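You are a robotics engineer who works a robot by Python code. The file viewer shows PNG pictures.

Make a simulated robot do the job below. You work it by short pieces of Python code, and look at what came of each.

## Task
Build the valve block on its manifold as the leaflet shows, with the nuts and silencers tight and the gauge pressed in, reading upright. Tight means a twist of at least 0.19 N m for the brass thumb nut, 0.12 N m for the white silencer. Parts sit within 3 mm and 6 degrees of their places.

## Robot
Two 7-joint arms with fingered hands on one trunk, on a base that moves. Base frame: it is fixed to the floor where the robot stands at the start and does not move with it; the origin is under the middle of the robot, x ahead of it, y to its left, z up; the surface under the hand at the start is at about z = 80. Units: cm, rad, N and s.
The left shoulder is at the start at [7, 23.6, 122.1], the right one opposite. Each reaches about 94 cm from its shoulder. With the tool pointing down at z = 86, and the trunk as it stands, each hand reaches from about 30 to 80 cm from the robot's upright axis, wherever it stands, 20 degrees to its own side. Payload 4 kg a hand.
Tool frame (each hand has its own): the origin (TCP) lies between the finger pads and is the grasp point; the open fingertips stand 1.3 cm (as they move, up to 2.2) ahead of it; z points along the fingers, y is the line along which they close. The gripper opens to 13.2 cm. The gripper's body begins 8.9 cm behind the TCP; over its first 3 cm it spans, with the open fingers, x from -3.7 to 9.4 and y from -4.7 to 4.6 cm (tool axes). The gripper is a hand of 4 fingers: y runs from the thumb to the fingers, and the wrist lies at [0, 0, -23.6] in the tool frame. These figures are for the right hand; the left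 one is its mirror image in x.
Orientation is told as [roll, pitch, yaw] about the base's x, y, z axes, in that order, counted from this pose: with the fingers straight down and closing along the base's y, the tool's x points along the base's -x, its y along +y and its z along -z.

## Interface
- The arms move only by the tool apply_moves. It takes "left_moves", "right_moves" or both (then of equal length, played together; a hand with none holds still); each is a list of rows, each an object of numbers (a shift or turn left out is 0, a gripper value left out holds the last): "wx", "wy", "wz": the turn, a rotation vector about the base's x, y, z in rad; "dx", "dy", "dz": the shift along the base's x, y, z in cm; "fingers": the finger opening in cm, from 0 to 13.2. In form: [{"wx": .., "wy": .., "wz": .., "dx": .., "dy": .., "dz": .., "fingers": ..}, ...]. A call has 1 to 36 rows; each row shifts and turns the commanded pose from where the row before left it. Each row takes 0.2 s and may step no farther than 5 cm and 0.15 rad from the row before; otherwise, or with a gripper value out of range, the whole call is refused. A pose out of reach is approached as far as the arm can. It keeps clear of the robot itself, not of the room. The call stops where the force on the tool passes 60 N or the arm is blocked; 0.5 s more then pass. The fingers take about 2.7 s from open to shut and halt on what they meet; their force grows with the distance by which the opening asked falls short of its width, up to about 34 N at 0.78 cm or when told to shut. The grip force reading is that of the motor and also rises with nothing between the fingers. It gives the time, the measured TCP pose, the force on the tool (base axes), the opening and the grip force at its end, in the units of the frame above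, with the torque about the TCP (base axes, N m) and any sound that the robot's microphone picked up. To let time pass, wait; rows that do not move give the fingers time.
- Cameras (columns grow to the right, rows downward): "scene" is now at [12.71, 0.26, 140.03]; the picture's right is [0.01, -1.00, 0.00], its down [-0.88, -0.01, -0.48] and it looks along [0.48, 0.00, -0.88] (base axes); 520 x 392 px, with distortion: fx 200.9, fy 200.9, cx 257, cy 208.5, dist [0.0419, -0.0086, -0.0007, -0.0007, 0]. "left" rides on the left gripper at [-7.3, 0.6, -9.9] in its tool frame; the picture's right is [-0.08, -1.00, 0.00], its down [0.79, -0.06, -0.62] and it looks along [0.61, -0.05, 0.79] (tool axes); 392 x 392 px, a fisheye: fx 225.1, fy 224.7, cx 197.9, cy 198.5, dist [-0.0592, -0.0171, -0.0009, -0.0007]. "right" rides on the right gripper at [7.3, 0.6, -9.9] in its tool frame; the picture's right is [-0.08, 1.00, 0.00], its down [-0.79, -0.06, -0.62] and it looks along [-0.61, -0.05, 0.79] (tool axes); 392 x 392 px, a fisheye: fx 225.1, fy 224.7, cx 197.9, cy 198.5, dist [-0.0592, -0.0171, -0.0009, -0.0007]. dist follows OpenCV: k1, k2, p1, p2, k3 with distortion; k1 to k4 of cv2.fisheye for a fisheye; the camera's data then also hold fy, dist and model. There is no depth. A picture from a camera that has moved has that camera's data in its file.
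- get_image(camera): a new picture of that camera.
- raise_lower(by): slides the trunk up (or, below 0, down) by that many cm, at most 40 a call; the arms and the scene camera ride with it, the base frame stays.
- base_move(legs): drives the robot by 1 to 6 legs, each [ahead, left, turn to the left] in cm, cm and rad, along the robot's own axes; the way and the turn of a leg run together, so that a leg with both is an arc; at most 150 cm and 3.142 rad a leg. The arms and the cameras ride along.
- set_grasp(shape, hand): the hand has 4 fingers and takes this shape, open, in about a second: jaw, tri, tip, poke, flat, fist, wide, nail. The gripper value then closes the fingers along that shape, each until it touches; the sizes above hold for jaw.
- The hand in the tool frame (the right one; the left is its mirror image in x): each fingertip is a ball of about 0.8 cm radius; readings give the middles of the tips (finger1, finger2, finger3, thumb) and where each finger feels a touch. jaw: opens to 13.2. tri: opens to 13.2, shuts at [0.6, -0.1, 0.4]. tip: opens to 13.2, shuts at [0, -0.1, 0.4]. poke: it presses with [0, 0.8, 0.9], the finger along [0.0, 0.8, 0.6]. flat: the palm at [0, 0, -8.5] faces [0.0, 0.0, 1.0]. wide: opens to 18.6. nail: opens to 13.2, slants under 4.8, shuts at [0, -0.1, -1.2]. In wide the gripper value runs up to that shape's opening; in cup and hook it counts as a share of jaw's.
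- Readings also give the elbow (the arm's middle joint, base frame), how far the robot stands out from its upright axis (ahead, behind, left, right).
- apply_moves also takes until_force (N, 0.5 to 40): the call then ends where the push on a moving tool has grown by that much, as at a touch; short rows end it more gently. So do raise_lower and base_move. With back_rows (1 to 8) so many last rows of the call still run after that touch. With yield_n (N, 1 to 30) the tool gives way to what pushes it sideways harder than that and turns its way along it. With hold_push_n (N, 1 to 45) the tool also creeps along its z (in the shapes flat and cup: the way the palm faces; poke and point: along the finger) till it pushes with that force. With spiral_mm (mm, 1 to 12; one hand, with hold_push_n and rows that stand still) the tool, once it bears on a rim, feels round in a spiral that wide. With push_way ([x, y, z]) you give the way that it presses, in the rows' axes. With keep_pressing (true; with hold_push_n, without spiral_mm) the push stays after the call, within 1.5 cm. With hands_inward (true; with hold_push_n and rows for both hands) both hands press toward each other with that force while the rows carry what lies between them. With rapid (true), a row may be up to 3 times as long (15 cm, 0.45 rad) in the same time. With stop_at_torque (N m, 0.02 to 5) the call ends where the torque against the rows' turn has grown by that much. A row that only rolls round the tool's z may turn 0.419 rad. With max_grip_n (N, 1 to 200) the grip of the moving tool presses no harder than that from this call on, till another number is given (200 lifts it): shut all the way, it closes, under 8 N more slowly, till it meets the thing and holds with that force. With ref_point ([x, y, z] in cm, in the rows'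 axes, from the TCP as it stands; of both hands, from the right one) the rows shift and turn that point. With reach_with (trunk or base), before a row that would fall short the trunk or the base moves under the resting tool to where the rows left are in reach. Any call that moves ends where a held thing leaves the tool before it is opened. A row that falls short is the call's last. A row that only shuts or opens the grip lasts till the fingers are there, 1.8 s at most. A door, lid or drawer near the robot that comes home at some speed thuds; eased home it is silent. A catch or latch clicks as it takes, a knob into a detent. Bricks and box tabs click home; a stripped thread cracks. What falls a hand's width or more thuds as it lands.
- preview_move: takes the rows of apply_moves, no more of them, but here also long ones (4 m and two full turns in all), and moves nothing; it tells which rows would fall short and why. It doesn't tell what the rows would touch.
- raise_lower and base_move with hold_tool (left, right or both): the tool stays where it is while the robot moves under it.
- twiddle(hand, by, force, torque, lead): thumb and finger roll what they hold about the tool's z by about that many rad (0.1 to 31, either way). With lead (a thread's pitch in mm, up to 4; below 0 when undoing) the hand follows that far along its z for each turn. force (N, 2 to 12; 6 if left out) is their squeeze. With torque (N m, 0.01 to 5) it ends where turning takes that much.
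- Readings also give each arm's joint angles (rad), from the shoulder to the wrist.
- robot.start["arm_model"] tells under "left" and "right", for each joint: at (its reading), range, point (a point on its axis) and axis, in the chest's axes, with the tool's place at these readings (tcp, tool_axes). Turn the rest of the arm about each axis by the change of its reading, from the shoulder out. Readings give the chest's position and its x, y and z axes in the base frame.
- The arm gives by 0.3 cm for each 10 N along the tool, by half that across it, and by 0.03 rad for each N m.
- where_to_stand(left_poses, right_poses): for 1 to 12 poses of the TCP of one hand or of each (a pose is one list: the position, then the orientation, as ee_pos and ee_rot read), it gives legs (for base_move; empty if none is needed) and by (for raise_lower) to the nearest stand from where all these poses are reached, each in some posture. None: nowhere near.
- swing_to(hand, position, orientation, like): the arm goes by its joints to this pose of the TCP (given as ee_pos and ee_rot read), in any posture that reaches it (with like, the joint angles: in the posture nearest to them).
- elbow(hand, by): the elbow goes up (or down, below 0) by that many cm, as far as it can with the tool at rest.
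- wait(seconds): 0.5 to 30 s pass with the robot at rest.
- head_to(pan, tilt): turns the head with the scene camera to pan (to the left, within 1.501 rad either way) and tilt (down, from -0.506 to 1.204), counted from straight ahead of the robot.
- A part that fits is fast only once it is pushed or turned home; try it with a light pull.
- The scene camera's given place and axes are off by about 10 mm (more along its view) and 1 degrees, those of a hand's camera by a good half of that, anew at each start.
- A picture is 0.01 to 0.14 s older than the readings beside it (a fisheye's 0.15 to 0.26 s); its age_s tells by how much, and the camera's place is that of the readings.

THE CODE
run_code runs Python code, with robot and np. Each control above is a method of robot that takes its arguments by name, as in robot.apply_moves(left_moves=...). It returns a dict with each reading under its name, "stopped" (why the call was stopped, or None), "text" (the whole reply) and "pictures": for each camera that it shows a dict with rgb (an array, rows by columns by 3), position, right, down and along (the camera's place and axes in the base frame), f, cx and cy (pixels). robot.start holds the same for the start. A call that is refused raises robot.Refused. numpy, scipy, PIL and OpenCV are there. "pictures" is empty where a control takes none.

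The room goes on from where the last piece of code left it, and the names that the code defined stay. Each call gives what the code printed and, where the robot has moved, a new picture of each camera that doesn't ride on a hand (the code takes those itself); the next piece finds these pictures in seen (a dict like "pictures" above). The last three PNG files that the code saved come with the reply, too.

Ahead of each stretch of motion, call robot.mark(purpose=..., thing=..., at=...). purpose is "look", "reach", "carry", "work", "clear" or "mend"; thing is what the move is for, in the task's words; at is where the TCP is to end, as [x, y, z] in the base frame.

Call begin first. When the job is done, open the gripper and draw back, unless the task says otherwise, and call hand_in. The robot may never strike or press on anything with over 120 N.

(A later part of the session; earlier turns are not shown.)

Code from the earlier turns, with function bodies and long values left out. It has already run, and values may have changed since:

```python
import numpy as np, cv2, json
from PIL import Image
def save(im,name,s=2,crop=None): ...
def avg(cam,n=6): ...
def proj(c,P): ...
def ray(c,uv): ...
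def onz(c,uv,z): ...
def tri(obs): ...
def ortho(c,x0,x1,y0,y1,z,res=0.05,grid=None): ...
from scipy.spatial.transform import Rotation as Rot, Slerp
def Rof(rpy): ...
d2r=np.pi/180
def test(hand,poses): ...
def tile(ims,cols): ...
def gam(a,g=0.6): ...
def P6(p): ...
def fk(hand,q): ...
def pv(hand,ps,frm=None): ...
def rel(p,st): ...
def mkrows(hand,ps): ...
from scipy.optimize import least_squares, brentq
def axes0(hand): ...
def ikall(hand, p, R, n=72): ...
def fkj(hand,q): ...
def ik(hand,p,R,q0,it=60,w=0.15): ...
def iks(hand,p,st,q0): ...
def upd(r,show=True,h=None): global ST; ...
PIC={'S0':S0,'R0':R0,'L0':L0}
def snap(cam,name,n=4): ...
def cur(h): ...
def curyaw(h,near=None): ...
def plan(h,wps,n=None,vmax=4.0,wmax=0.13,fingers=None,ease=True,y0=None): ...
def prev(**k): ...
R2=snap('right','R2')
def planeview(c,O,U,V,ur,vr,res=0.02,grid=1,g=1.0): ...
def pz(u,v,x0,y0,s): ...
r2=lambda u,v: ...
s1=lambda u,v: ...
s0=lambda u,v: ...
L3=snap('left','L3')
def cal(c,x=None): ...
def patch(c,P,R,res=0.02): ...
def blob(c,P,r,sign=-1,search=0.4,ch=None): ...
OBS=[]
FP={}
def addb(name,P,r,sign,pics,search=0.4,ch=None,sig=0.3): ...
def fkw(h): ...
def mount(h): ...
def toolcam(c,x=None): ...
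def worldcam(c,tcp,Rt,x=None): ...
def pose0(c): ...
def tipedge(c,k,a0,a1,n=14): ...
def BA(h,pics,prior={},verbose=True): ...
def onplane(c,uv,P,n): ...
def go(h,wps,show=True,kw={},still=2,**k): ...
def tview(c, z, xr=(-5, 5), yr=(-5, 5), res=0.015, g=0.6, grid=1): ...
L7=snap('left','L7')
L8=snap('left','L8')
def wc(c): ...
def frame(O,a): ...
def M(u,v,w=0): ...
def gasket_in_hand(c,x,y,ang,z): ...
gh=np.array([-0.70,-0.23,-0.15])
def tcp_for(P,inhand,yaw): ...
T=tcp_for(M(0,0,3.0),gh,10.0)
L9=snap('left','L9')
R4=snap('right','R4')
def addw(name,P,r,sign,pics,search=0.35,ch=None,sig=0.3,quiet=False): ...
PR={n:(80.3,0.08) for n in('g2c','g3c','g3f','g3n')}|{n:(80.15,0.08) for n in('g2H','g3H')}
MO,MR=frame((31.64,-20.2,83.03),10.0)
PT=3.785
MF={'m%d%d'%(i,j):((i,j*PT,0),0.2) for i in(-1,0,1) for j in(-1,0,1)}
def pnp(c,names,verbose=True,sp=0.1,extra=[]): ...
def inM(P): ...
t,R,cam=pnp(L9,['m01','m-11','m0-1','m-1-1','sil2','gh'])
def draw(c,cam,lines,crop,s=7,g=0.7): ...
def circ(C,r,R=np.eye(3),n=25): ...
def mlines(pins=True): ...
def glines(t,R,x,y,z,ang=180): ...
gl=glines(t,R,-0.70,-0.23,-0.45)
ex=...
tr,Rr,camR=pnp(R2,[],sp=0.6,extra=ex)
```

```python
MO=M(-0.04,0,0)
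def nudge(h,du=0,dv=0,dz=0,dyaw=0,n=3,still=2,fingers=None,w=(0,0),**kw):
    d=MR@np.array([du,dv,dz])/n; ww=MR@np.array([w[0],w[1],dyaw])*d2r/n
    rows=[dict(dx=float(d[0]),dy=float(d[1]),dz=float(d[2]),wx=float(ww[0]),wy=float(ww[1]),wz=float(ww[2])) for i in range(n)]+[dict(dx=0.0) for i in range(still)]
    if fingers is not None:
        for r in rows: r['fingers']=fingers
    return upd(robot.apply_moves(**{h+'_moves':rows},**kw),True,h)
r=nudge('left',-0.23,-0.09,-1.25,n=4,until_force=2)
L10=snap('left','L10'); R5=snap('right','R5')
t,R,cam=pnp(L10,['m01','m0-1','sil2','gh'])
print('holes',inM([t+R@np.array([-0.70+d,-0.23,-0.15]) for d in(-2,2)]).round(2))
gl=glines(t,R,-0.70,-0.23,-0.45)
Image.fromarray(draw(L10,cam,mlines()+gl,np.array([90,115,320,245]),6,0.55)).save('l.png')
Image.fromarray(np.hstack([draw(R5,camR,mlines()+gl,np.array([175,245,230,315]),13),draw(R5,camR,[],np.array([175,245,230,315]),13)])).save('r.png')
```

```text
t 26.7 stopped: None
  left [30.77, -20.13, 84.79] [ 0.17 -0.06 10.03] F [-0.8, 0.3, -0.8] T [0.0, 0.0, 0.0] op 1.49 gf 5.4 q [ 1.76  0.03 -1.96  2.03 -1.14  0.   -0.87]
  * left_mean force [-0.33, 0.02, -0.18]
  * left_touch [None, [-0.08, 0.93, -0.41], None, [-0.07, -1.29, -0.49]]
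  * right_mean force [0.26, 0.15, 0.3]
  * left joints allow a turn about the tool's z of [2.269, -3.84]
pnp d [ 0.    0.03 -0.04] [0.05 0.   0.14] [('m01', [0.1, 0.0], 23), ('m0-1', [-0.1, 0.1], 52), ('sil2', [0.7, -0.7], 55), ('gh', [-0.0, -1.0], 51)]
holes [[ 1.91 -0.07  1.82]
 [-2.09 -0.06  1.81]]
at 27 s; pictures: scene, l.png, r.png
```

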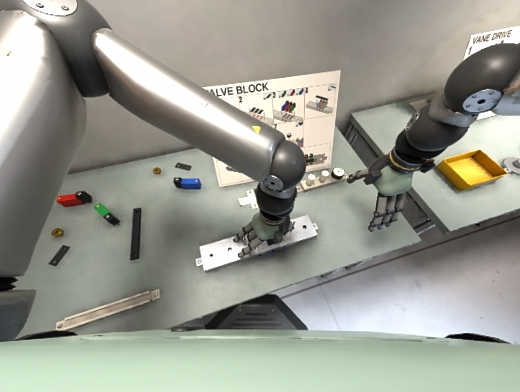

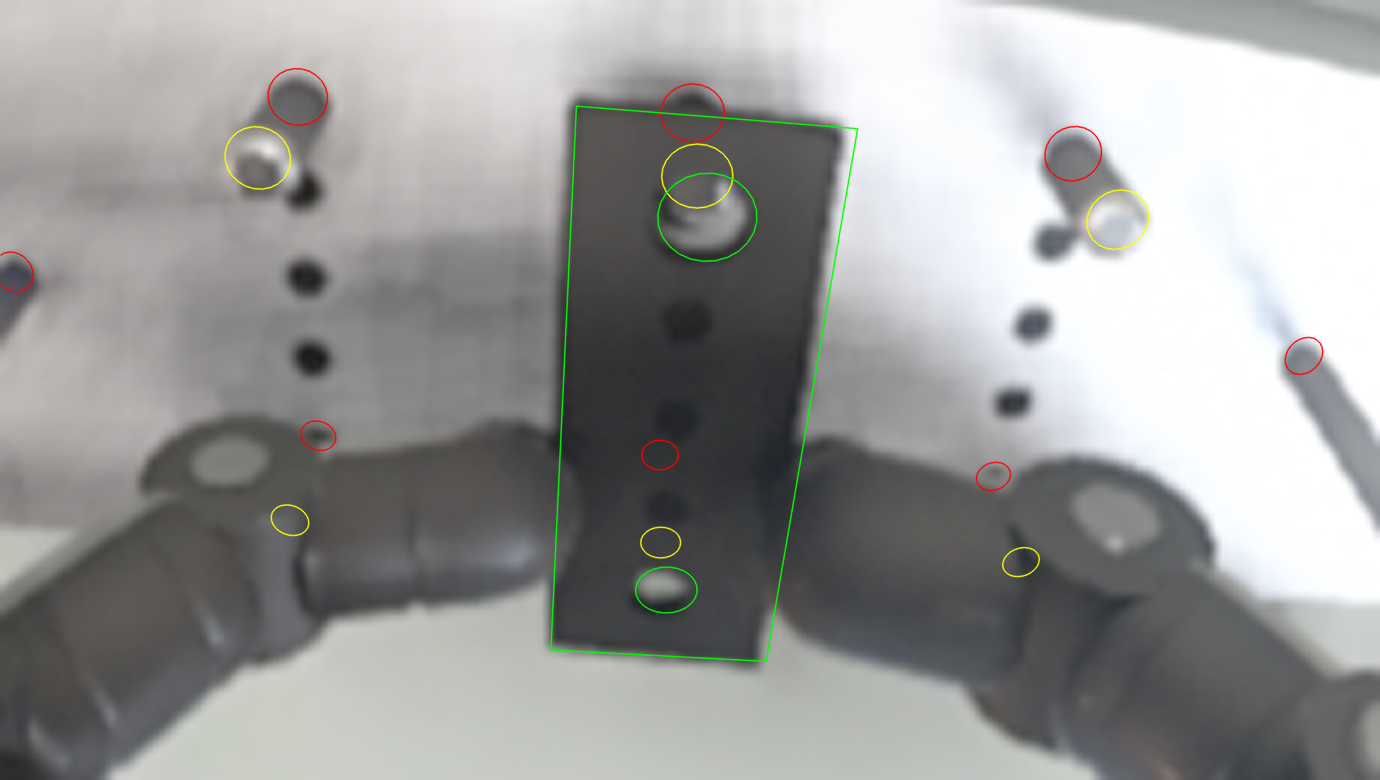

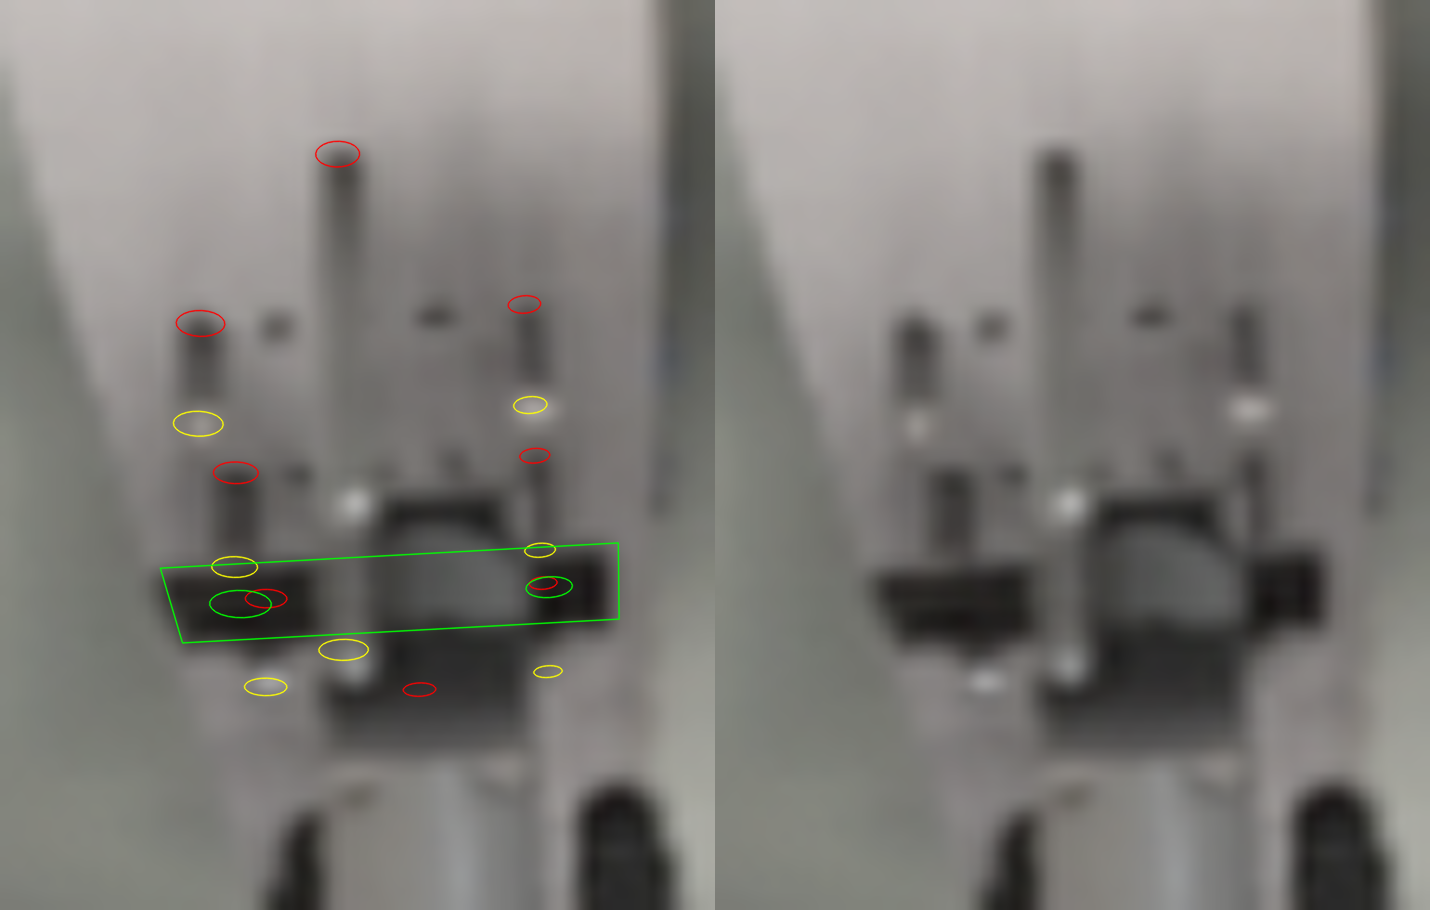

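```python
r=nudge('left',0.02,0,-1.0,n=6,until_force=2); print(r['left_fingertips'])
L11=snap('left','L11'); R6=snap('right','R6')
t,R,cam=pnp(L11,['m01','m0-1','sil2','gh'])
print('holes',inM([t+R@np.array([-0.70+d,-0.16,-0.15]) for d in(-2,2)]).round(2))
Image.fromarray(draw(L11,cam,[],np.array([90,115,320,245]),6,0.55)).save('l.png')
gl=glines(t,R,-0.70,-0.16,-0.45)
Image.fromarray(np.hstack([draw(R6,camR,mlines()+gl,np.array([175,245,230,315]),13),draw(R6,camR,[],np.array([175,245,230,315]),13)])).save('r.png')
```

```text
t 28.1 stopped: stopped in row 4 (left hand): the force on the tool changed by as much as was asked; the commanded pose now lies on the row's line, as far along as the tool got
  left [30.69, -20.17, 84.25] [ 0.17 -0.06 10.03] F [0.8, 0.9, -0.9] T [-0.02, -0.02, -0.01] op 1.48 gf 4.3 q [ 1.76  0.03 -1.97  2.03 -1.14 -0.   -0.87]
  * left_touch [None, [-0.05, 0.94, -0.35], None, [-0.03, -1.32, -0.23]]
  * left joints allow a turn about the tool's z of [2.269, -3.84]
  * stopped in row 4 (left hand) the force on the tool changed by as much as was asked; the commanded pose now lies on the row's line, as far along as the tool got
[[-2.28, 9.15, -0.3], [0.0, 1.41, -1.12], [2.34, 8.91, -0.14], [0.01, -1.86, -1.19]]
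pnp d [-0.02  0.09  0.  ] [0.01 0.   0.15] [('m01', [0.0, 0.1], 22), ('m0-1', [-0.1, 0.1], 49), ('sil2', [0.7, -0.7], 54), ('gh', [-0.4, -1.2], 46)]
holes [[ 1.83  0.08  1.36]
 [-2.17  0.09  1.36]]
at 28 s; pictures: scene, l.png, r.png
```

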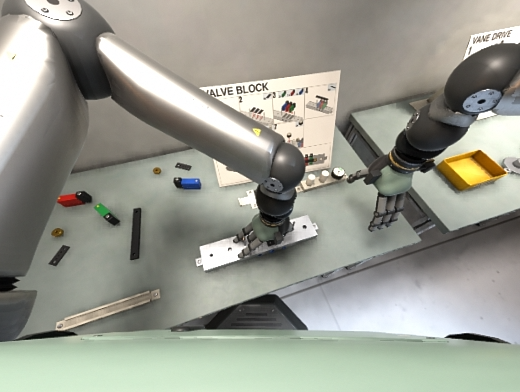

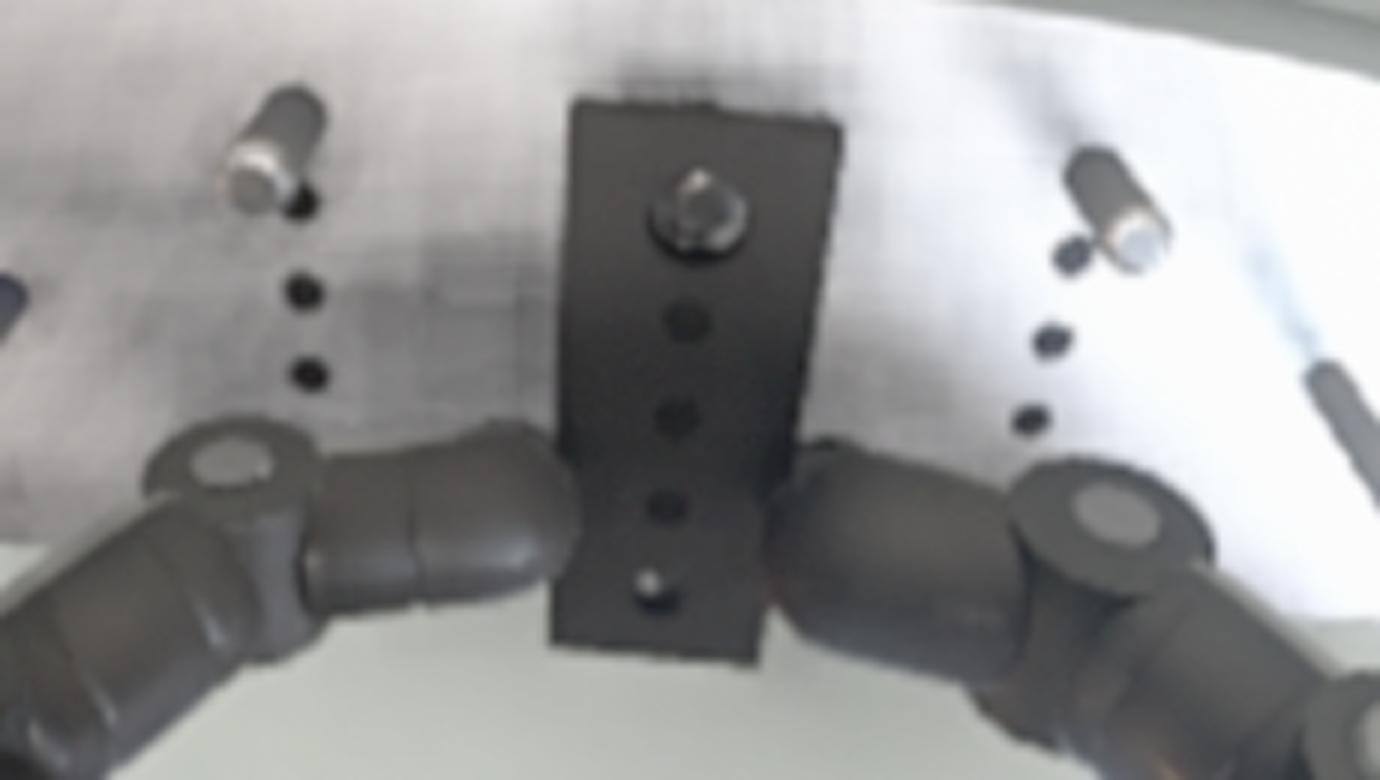

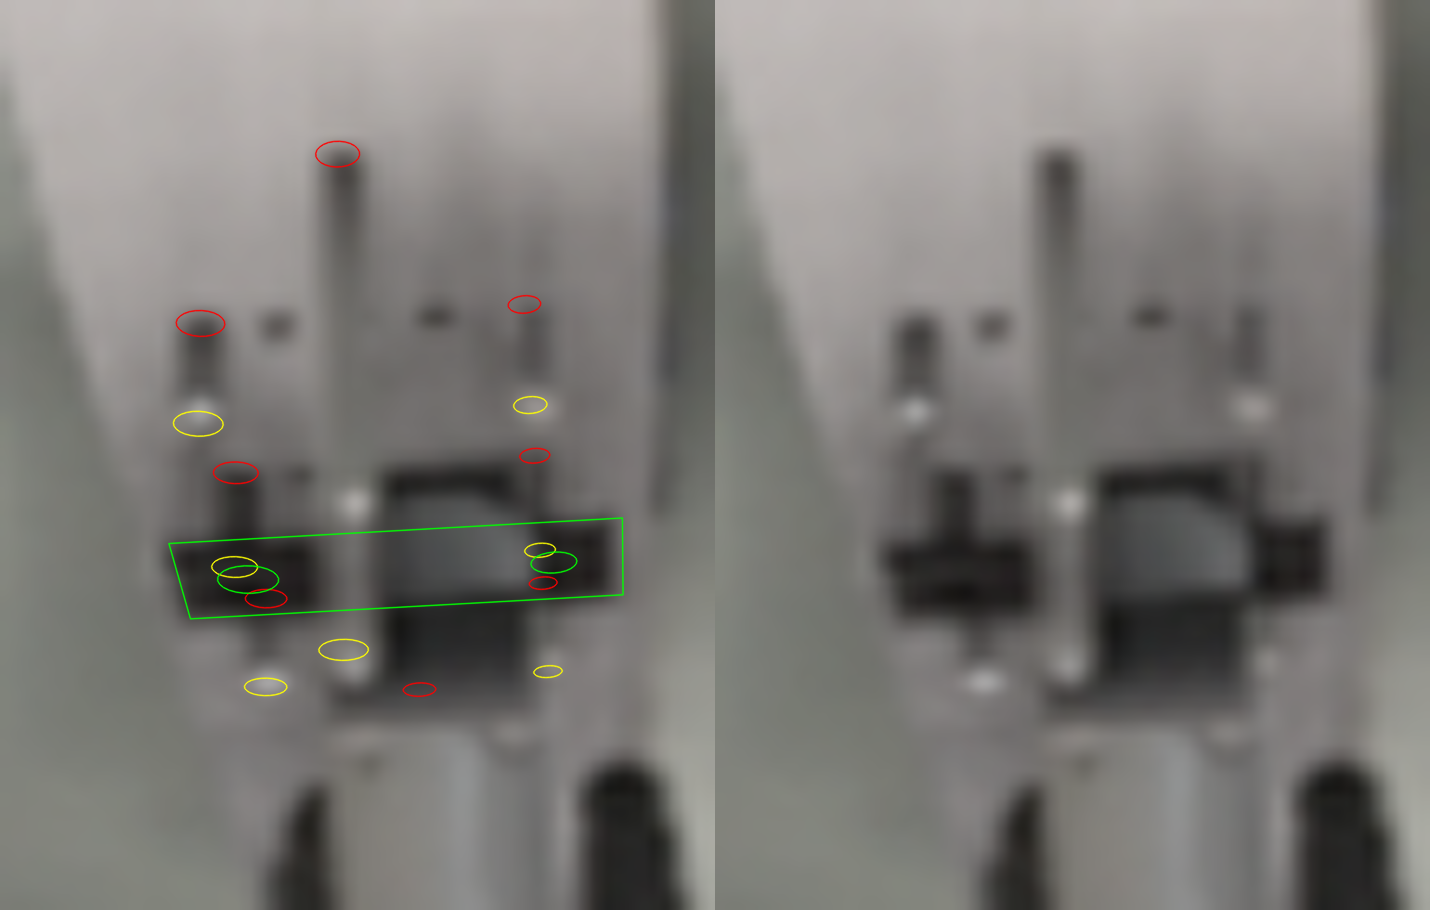

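```python
r=nudge('left',0.0,0,-0.7,n=4,until_force=3.5); print(r['left_fingertips'])
L12=snap('left','L12')
Image.fromarray(draw(L12,cam,[],np.array([90,115,320,245]),6,0.55)).save('l.png')
```

```text
t 29.4 stopped: None
  left [30.93, -20.18, 83.47] [ 0.17  0.06 10.03] F [-0.1, 0.0, 1.8] T [0.06, 0.05, 0.01] op 1.43 gf 4.6 q [ 1.74  0.02 -1.98  2.01 -1.13 -0.02 -0.88]
  * left_mean force [-0.71, 0.06, 0.78]
  * left_touch [None, [-0.14, 0.82, -0.43], [2.33, 8.87, 0.57], [-0.05, -1.38, -0.42]]
  * right_mean force [-0.39, 0.2, -0.48]
  * left joints allow a turn about the tool's z of [2.269, -3.84]
[[-2.28, 9.15, -0.3], [0.0, 1.41, -1.12], [2.34, 8.91, -0.14], [0.07, -1.86, -1.15]]
at 29 s; pictures: scene, l.png
```

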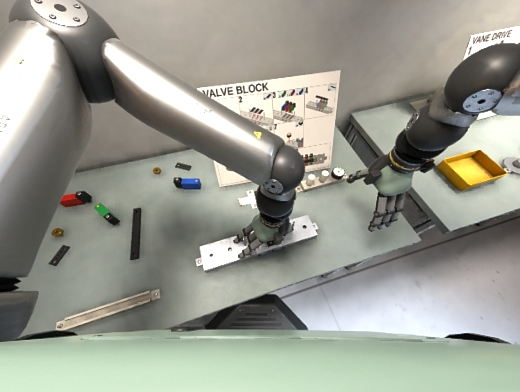

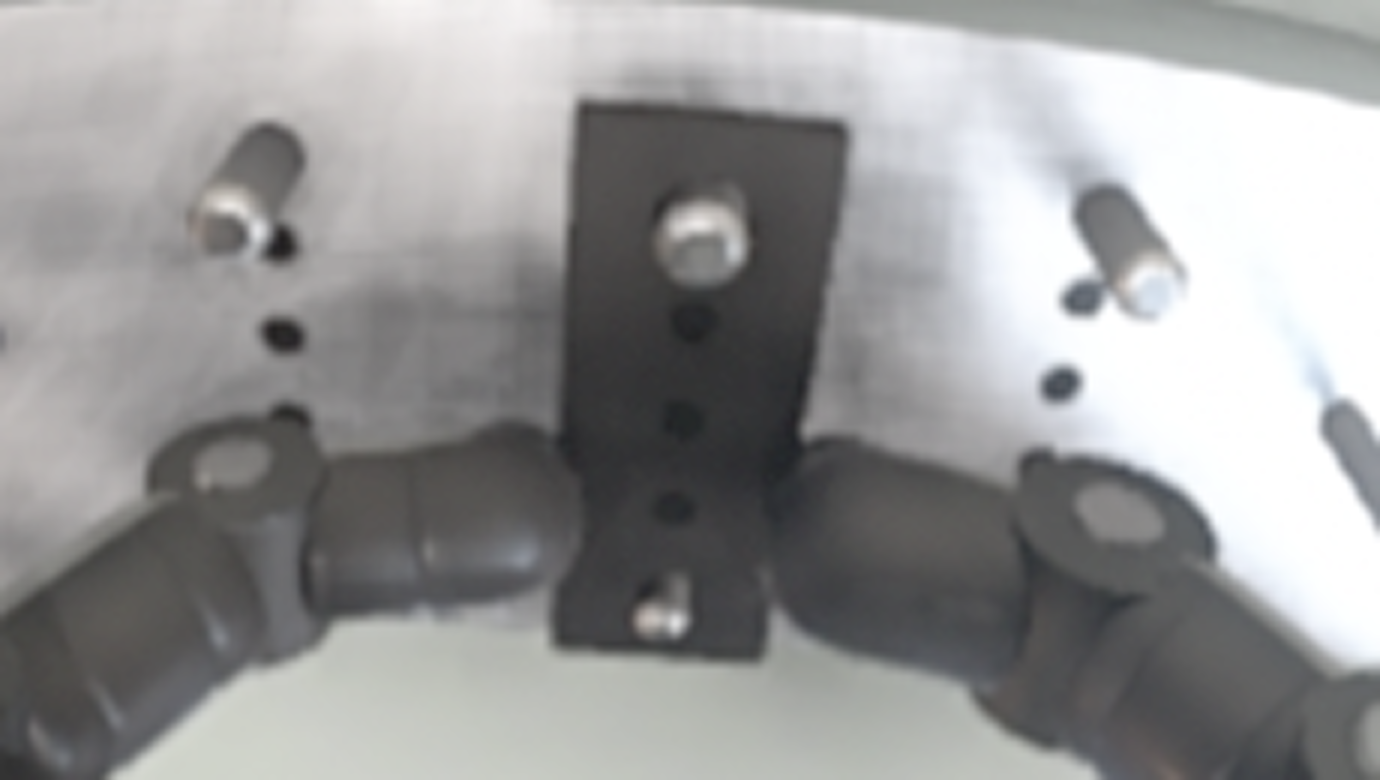

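```python
robot.mark(purpose='clear',thing='gasket',at=[30.9,-20.2,91.5])
rows=[dict(fingers=2.7)]+[dict(dz=d,fingers=2.7) for d in (0.5,1.2,1.8,2.2,1.8,0.8)]
r=upd(robot.apply_moves(left_moves=rows),h='left'); print(r['left_fingertips'])
L13=snap('left','L13'); R7=snap('right','R7')
Image.fromarray(draw(L13,cam,[],np.array([110,70,300,200]),6,0.7)).save('l.png')
Image.fromarray(draw(R7,camR,glines(M(0,0,0.3),MR,0,0,0,0),np.array([175,245,230,315]),13)).save('r.png')
```

```text
t 32.3 stopped: None
  left [30.76, -20.18, 91.99] [ 0.06 -0.06 10.03] F [-0.7, 0.1, -0.2] T [-0.02, 0.02, 0.0] op 2.67 gf 0.1 q [ 1.89  0.08 -1.83  2.09 -1.22  0.16 -0.83]
  * left joints allow a turn about the tool's z of [2.269, -3.84]
[[-2.36, 10.3, -1.19], [0.02, 2.09, -0.97], [2.24, 10.31, -1.21], [0.04, -2.29, -1.15]]
at 32 s; pictures: scene, l.png, r.png
```

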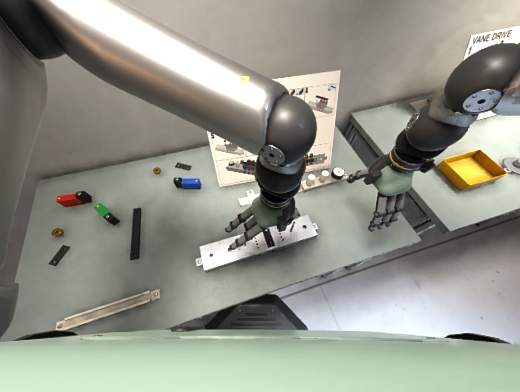

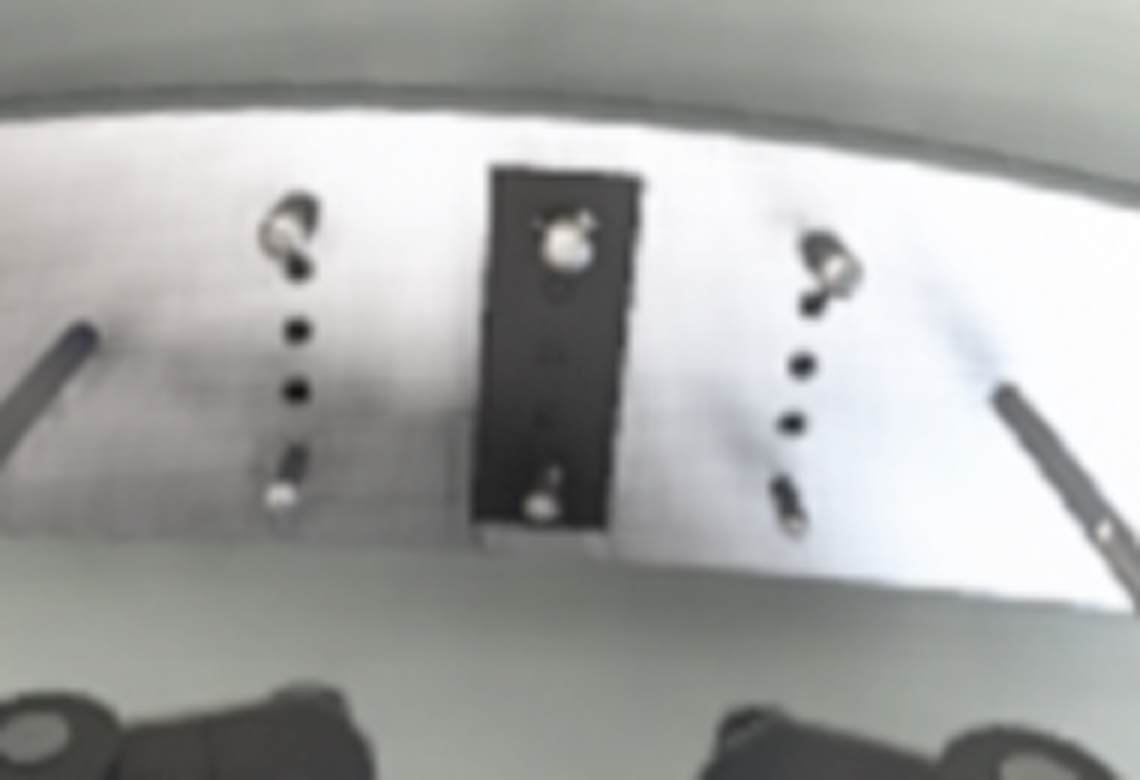

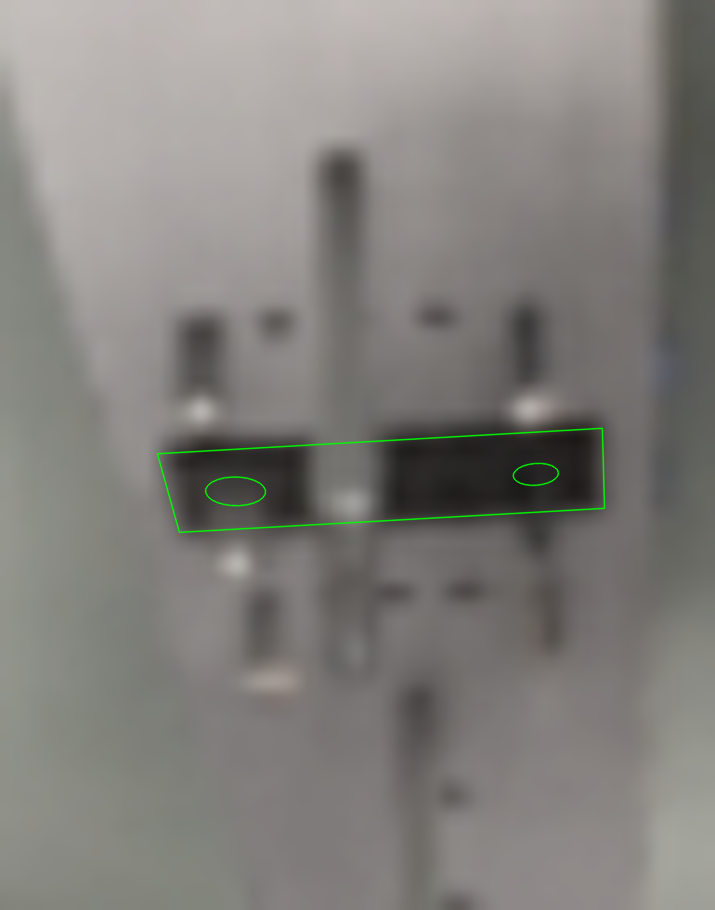

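```python
d=FP['g2H']-FP['g2c']; print(np.degrees(np.arctan2(d[1],d[0])))
wp=[(38,-12,93,15),(46,6,92,30),(43,27,89,52),(35.3,40.3,82.2,69)]
rows=plan('left',wp,fingers=5.7); print(len(rows)); prev(left_moves=rows)
```

```text
159.93382899886862
22
['every row is in reach']
at 32 s; pictures: scene
```

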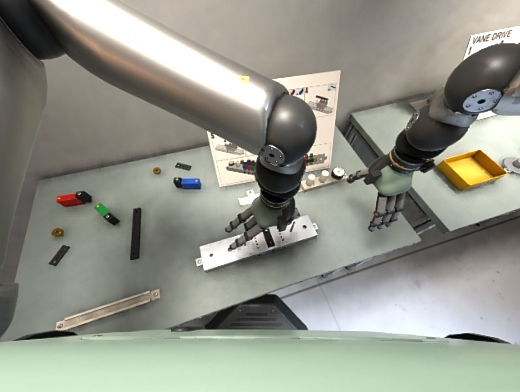

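```python
robot.mark(purpose='reach',thing='gasket',at=[35.3,40.3,80.1])
wp[-1]=(35.3,40.3,81.8,69)
r=go('left',wp,fingers=5.7); print(r['left_fingertips'])
L14=snap('left','L14'); save(gam(L14['rgb'],0.7),'l.png',3)
Image.fromarray(tview(L14,pose0(L14)[0][2]-80.27)).save('g.png'); print(pose0(L14)[0])
```

```text
t 37.9 stopped: None
  left [35.4, 40.25, 81.75] [ 0.17  0.29 68.81] F [-0.9, 0.0, 0.0] T [0.02, 0.01, 0.07] op 5.65 gf 0.1 q [ 1.8   1.75 -2.06  1.85 -1.33 -0.11 -1.71]
  * left_mean force [-0.19, -0.02, -0.21]
  * right_mean force [-0.07, -0.11, -0.17]
  * left joints allow a turn about the tool's z of [1.222, -4.712]
[[-2.36, 10.3, -1.19], [-0.04, 3.56, -0.59], [2.24, 10.31, -1.21], [-0.02, -3.74, -0.58]]
[35.4046104  40.19162516 81.80990506]
at 38 s; pictures: scene, l.png, g.png
```

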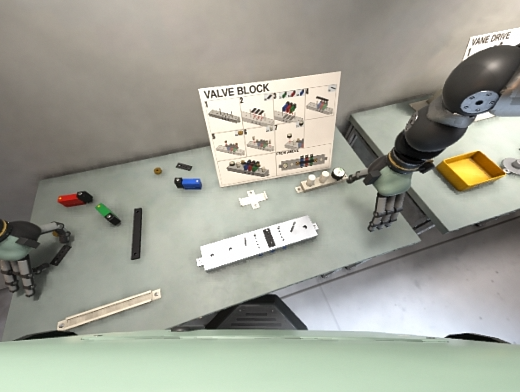

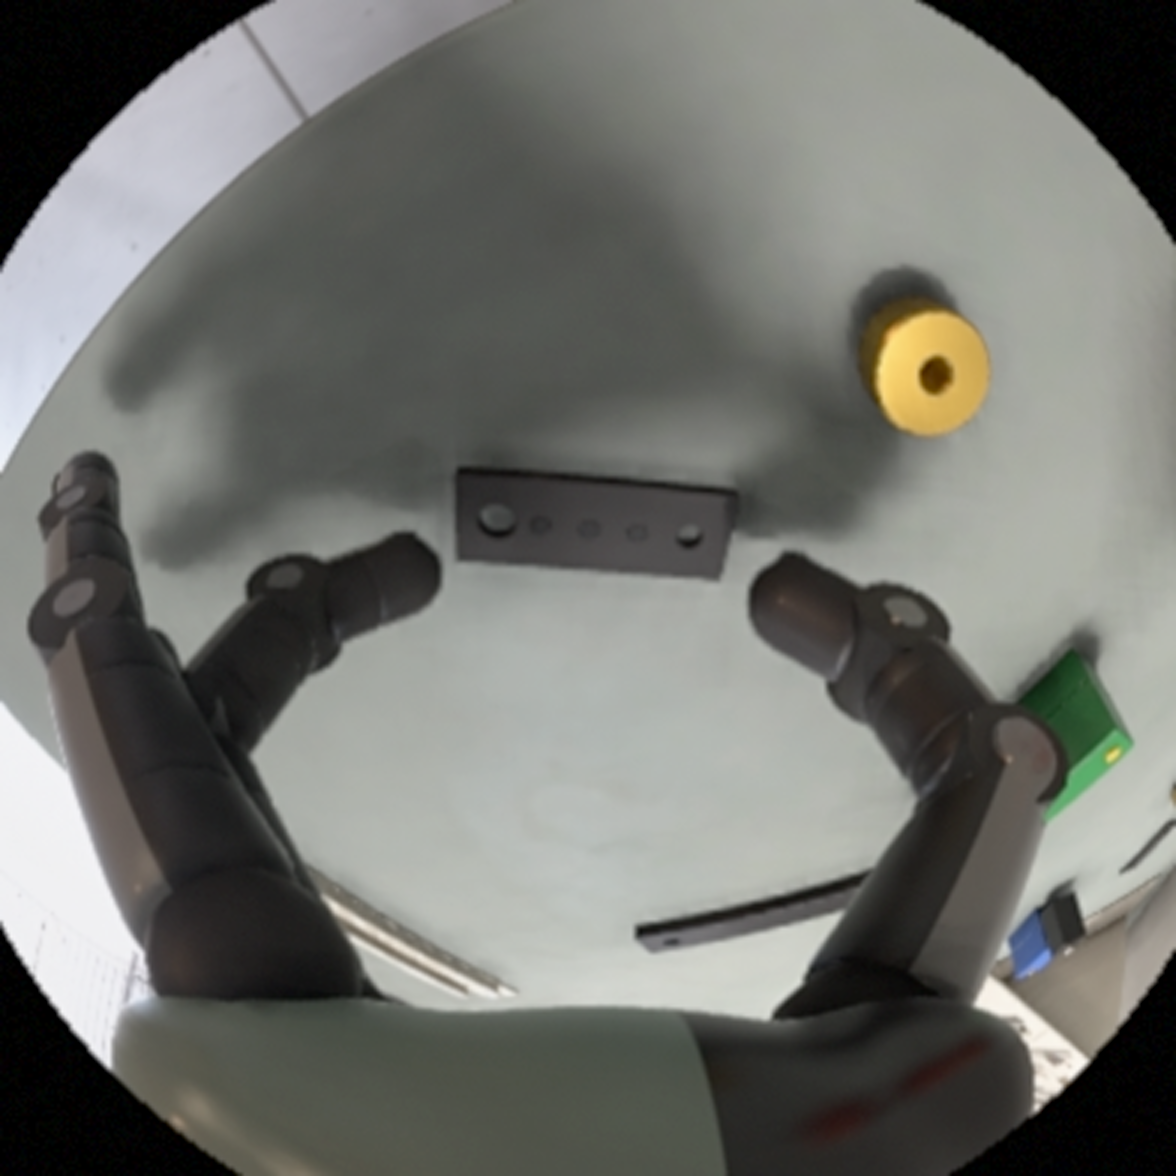

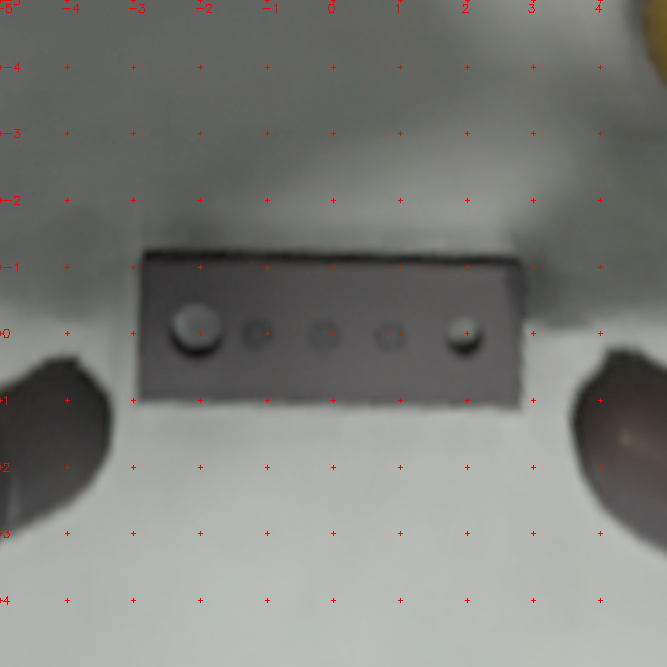

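```python
def tmove(h,x=0,y=0,z=0,dyaw=0,n=3,extra=[],**kw):
    R=cur(h)[1]; d=R[:,0]*x+R[:,1]*y+np.array([0,0,z]); d[2]=z; d/=n
    rows=[dict(dx=float(d[0]),dy=float(d[1]),dz=float(d[2]),wz=dyaw*d2r/n) for i in range(n)]+extra
    r=upd(robot.apply_moves(**{h+'_moves':rows},**kw),True,h); print('  tips',r[h+'_fingertips']); return r
r=tmove('left',0,0.1,-1.1,-1.0,n=3,extra=[dict(dz=-0.15)]*6,until_force=4)
L15=snap('left','L15')
Image.fromarray(tview(L15,pose0(L15)[0][2]-80.27)).save('g.png'); print(pose0(L15)[0])
```

```text
t 39.8 stopped: stopped in row 7 (left hand): the force on the tool changed by as much as was asked; the commanded pose now lies on the row's line, as far along as the tool got
  left [35.17, 40.37, 80.44] [0.000e+00 6.000e-02 6.807e+01] F [-0.2, -0.4, 1.5] T [0.01, 0.0, 0.01] op 5.65 gf 0.1 q [ 1.77  1.75 -2.08  1.84 -1.27 -0.12 -1.73]
  * left_touch [None, None, None, [-0.04, -3.49, 0.34]]
  * left joints allow a turn about the tool's z of [1.222, -4.712]
  * stopped in row 7 (left hand) the force on the tool changed by as much as was asked; the commanded pose now lies on the row's line, as far along as the tool got
  tips [[-2.36, 10.3, -1.19], [-0.04, 3.56, -0.59], [2.24, 10.31, -1.21], [0.04, -3.83, -0.66]]
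[35.11002194 40.40959553 80.45823565]
at 40 s; pictures: scene, g.png
```

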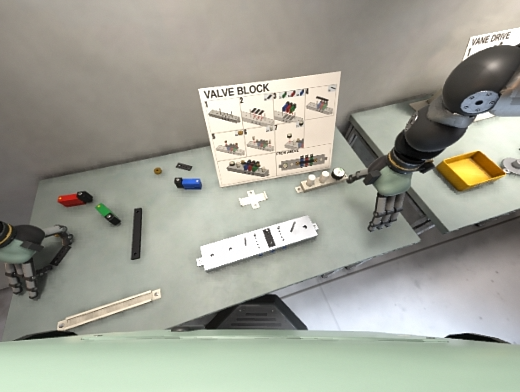

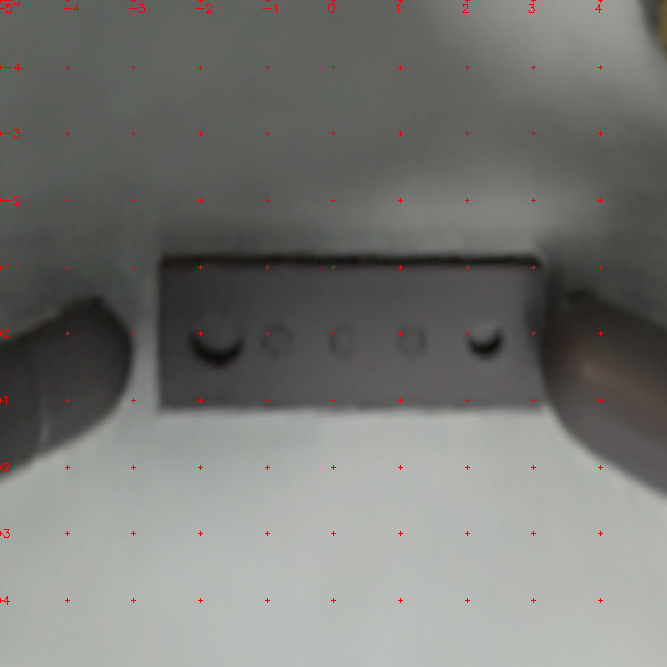

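```python
r=tmove('left',0,-0.08,-0.25,0,n=1,extra=[dict(dx=0.0)]*2)
```

```text
t 40.5 stopped: None
  left [35.11, 40.39, 80.48] [-1.100e-01 -6.000e-02  6.812e+01] F [-0.8, 1.5, 6.1] T [-0.05, -0.07, 0.01] op 5.67 gf 0.1 q [ 1.77  1.74 -2.08  1.84 -1.27 -0.12 -1.73]
  * left_mean force [-1.23, 0.96, 5.73]
  * left_touch [None, [0.04, 3.5, 0.42], None, [0.11, -3.47, 0.49]]
  * right_mean force [-0.05, -0.11, 0.2]
  * left joints allow a turn about the tool's z of [1.222, -4.712]
  tips [[-2.36, 10.3, -1.19], [-0.03, 3.68, -0.52], [2.24, 10.31, -1.21], [0.07, -3.7, -0.78]]
at 41 s; pictures: scene
```

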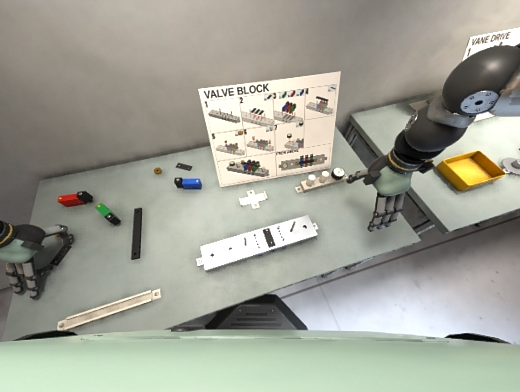

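```python
rows=[dict(dz=-0.2),dict(dz=-0.15,fingers=4.3),dict(fingers=4.3)]
r=upd(robot.apply_moves(left_moves=rows,max_grip_n=7),h='left'); print(r['left_fingertips'])
L16=snap('left','L16')
Image.fromarray(tview(L16,pose0(L16)[0][2]-80.27)).save('g.png'); print(pose0(L16)[0])
```

```text
t 41.6 stopped: None
  left [35.26, 40.43, 80.08] [-1.100e-01 -6.000e-02  6.807e+01] F [-0.7, 0.0, 5.4] T [-0.03, -0.11, 0.0] op 5.04 gf 4.2 q [ 1.76  1.74 -2.09  1.83 -1.25 -0.12 -1.73]
  * left_touch [None, [0.1, 2.81, -0.28], None, [-0.01, -2.99, -0.21]]
  * left joints allow a turn about the tool's z of [1.222, -4.712]
[[-2.26, 9.84, -0.87], [0.01, 3.19, -1.02], [2.26, 10.02, -0.93], [0.03, -3.59, -0.94]]
[35.23277978 40.40258895 80.09295875]
at 42 s; pictures: scene, g.png
```

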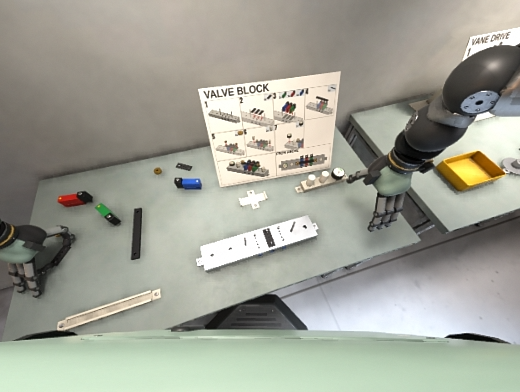

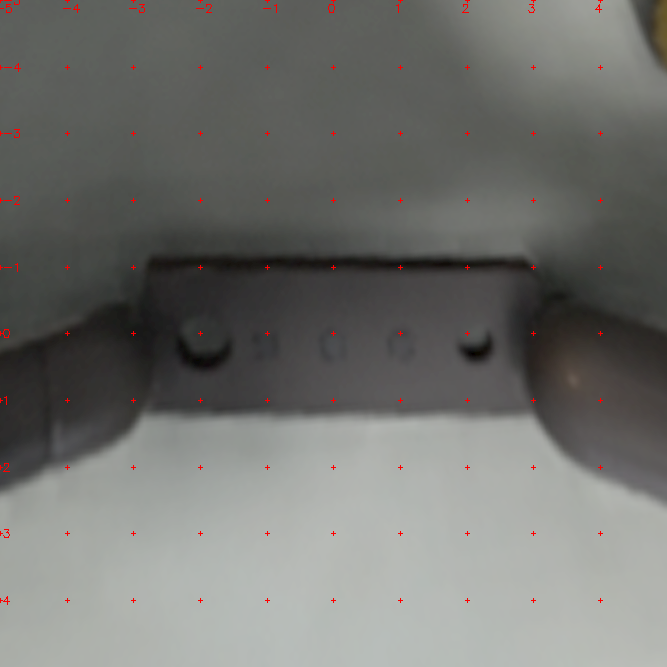

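```python
robot.mark(purpose='carry',thing='gasket',at=[32.3,-23.9,91.5])
r=upd(robot.apply_moves(left_moves=[dict(dz=0.4),dict(dz=0.6),dict(dz=0.8)]+[dict(dz=0.0)]),h='left'); print(r['left_fingertips'])
L17=snap('left','L17')
Image.fromarray(tview(L17,-0.25)).save('g.png'); save(gam(L17['rgb'],0.7),'l.png',3)
```

```text
t 42.9 stopped: None
  left [35.32, 40.44, 81.63] [0.000e+00 6.000e-02 6.807e+01] F [-1.2, 0.9, 0.2] T [-0.02, 0.02, 0.0] op 4.81 gf 7.5 q [ 1.77  1.75 -2.04  1.85 -1.31 -0.11 -1.73]
  * left_touch [None, [0.0, 2.82, -0.34], None, [-0.02, -3.03, -0.03]]
  * left joints allow a turn about the tool's z of [1.222, -4.712]
[[-2.26, 8.08, 0.3], [-0.02, 3.13, -0.99], [2.29, 8.71, 0.0], [0.0, -3.43, -1.03]]
at 43 s; pictures: scene, g.png, l.png
```

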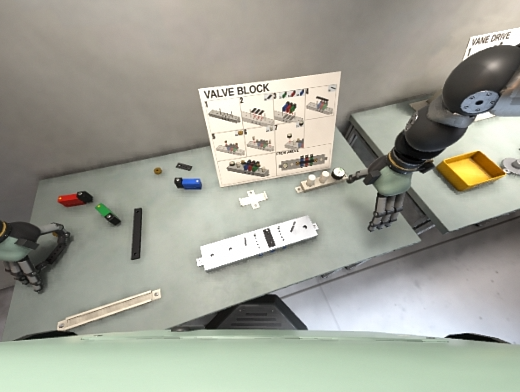

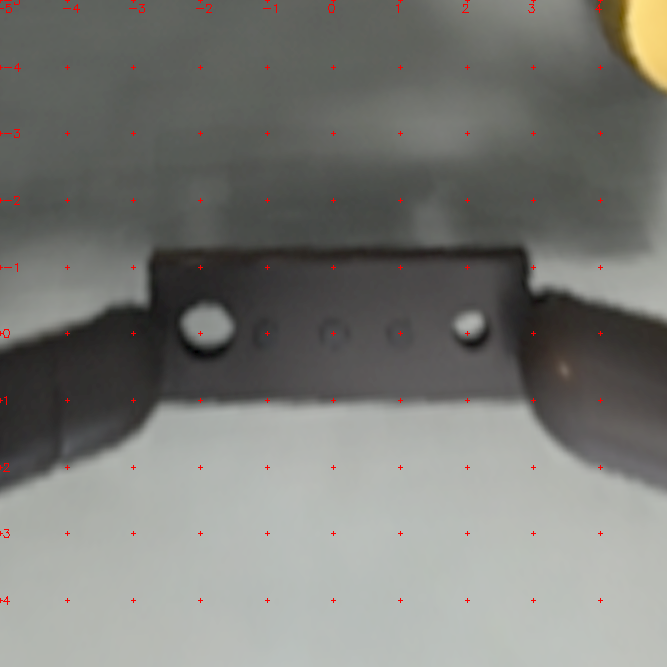

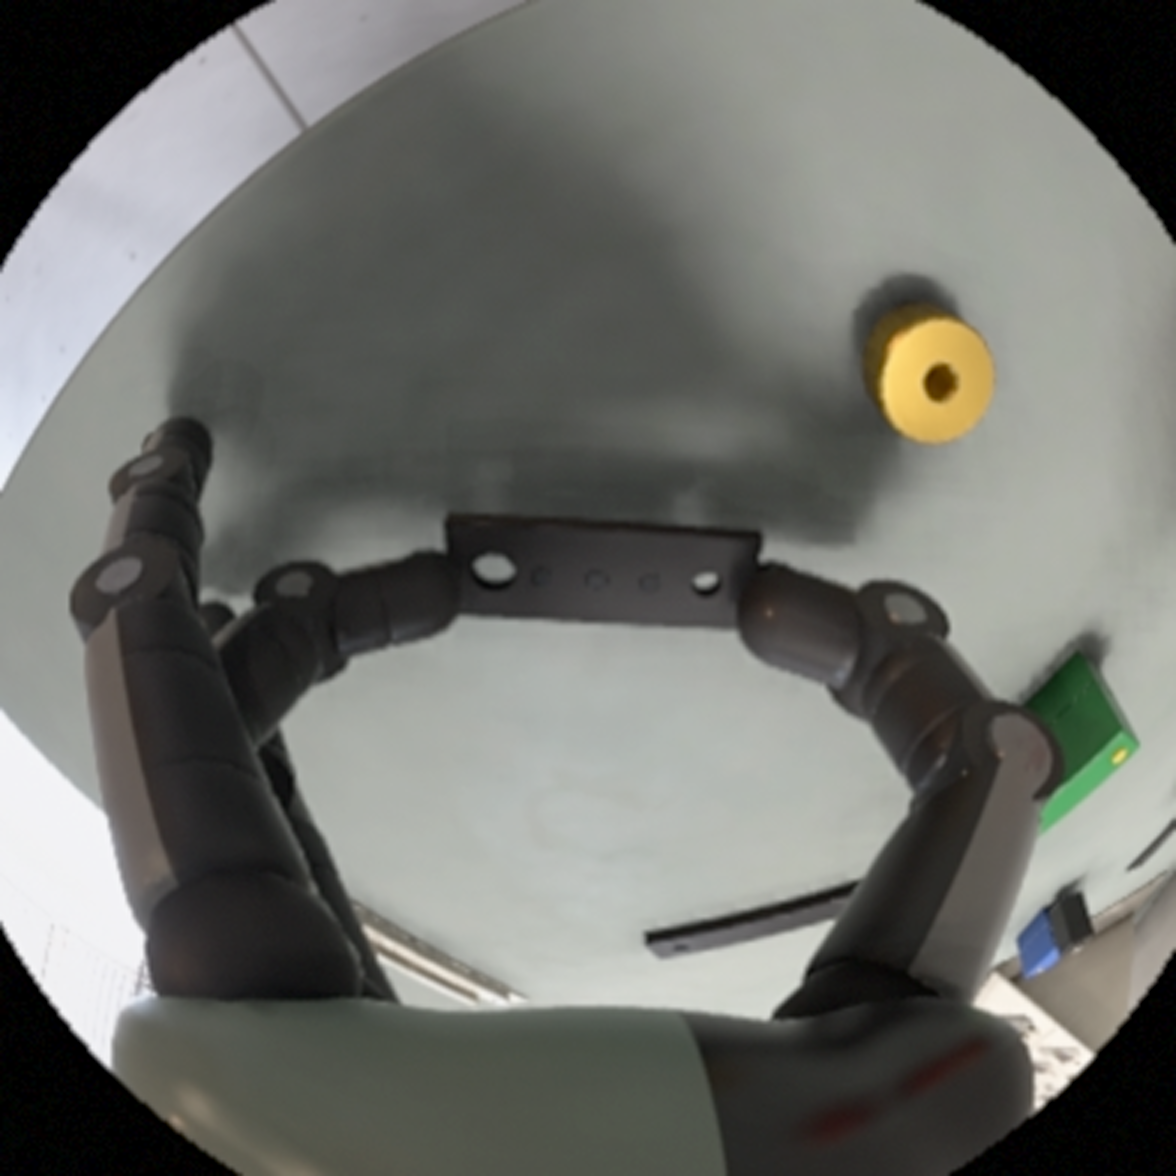

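```python
T=M(0,PT,0); print(T)
wp=[(37,38,87.5,55),(44,24,91,20),(45,4,92.5,-25),(37,-11,92.5,-62),(T[0],T[1],90.5,-80),(T[0],T[1],86.3,-80)]
rows=plan('left',wp); print(len(rows))
r=robot.preview_move(left_moves=rows); print(r['text'][:300])
if 'every row' in r['text']:
    robot.mark(purpose='carry',thing='gasket',at=[float(T[0]),float(T[1]),83.2])
    r=go('left',wp); print(r['left_fingertips'])
    L18=snap('left','L18'); R8=snap('right','R8'); save(gam(L18['rgb'],0.7),'l.png',3); Image.fromarray(tview(L18,-0.25)).save('g.png')
```

```text
[ 30.94334934 -16.47944858  83.03      ]
27
left hand would fall short: row 19, 20, 21, 22, 23, 24, 25, 26, 27 (row 19: joint 1, 2 at its end (1 is at the shoulder); short by 2.3 cm and 0.07 rad; another posture of the arm reaches the last pose; with reach_with the robot looks for a place from which the rows are in reach)
left fingertips at t
at 43 s; pictures: scene
```

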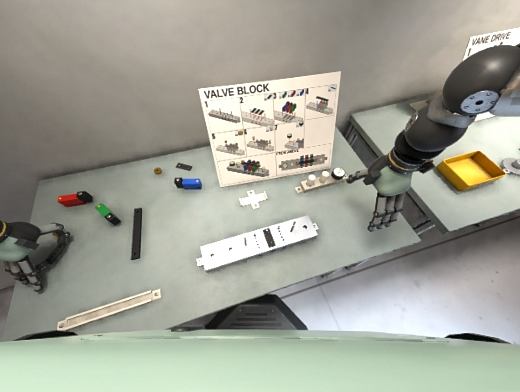

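```python
def firstok(h,cands,**k):
    for i,wp in enumerate(cands):
        rows=plan(h,wp,**k)
        if len(rows)>34: print(i,'too long',len(rows)); continue
        t=robot.preview_move(**{h+'_moves':rows})['text']
        if 'every row' in t: print(i,'ok',len(rows)); return wp
        print(i,t[:150])
end=[(T[0],T[1],90.5,-80),(T[0],T[1],86.3,-80)]
cands=[[(37,36,85,58),(39,20,86,25),(42,3,89,-20),(37,-10,92,-60)]+end,
[(38,38,87.5,55),(46,24,88,20),(47,4,90,-25),(38,-11,92,-62)]+end,
[(40,39,88,58),(51,24,89,25),(50,4,91,-20),(38,-11,92,-62)]+end,
[(37,36,85,64),(42,20,86,45),(44,3,89,5),(37,-10,92,-50)]+end]
wp=firstok('left',cands)
```

```text
0 ok 27
at 43 s; pictures: scene
```

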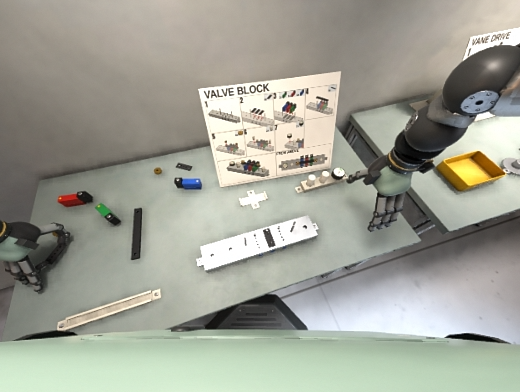

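```python
wp=firstok('left',[[(36.5,36,85.5,58),(38.5,20,86.6,25),(42,3,89,-20),(37,-10,92,-60)]+end,cands[0]])
robot.mark(purpose='carry',thing='gasket',at=[float(T[0]),float(T[1]),83.2])
r=go('left',wp); print(r['left_fingertips'])
L18=snap('left','L18'); R8=snap('right','R8'); save(gam(L18['rgb'],0.7),'l.png',3); Image.fromarray(tview(L18,-0.25)).save('g.png')
```

```text
0 ok 27
t 49.5 stopped: None
  left [30.95, -16.51, 86.22] [ -0.29  -0.17 -80.16] F [-0.4, 0.0, 0.3] T [-0.01, -0.02, 0.0] op 4.81 gf 6.6 q [ 1.83  0.13 -1.98  2.15 -1.12  0.02 -2.44]
  * left_mean force [0.15, -0.06, -0.05]
  * left_touch [None, [0.01, 2.79, -0.27], None, [0.0, -3.0, -0.14]]
  * right_mean force [0.12, 0.0, -0.06]
  * left joints allow a turn about the tool's z of [0.524, -5.411]
[[-2.29, 8.0, 0.35], [-0.02, 3.13, -0.99], [2.29, 8.71, 0.0], [0.0, -3.43, -1.03]]
at 49 s; pictures: scene, l.png, g.png
```

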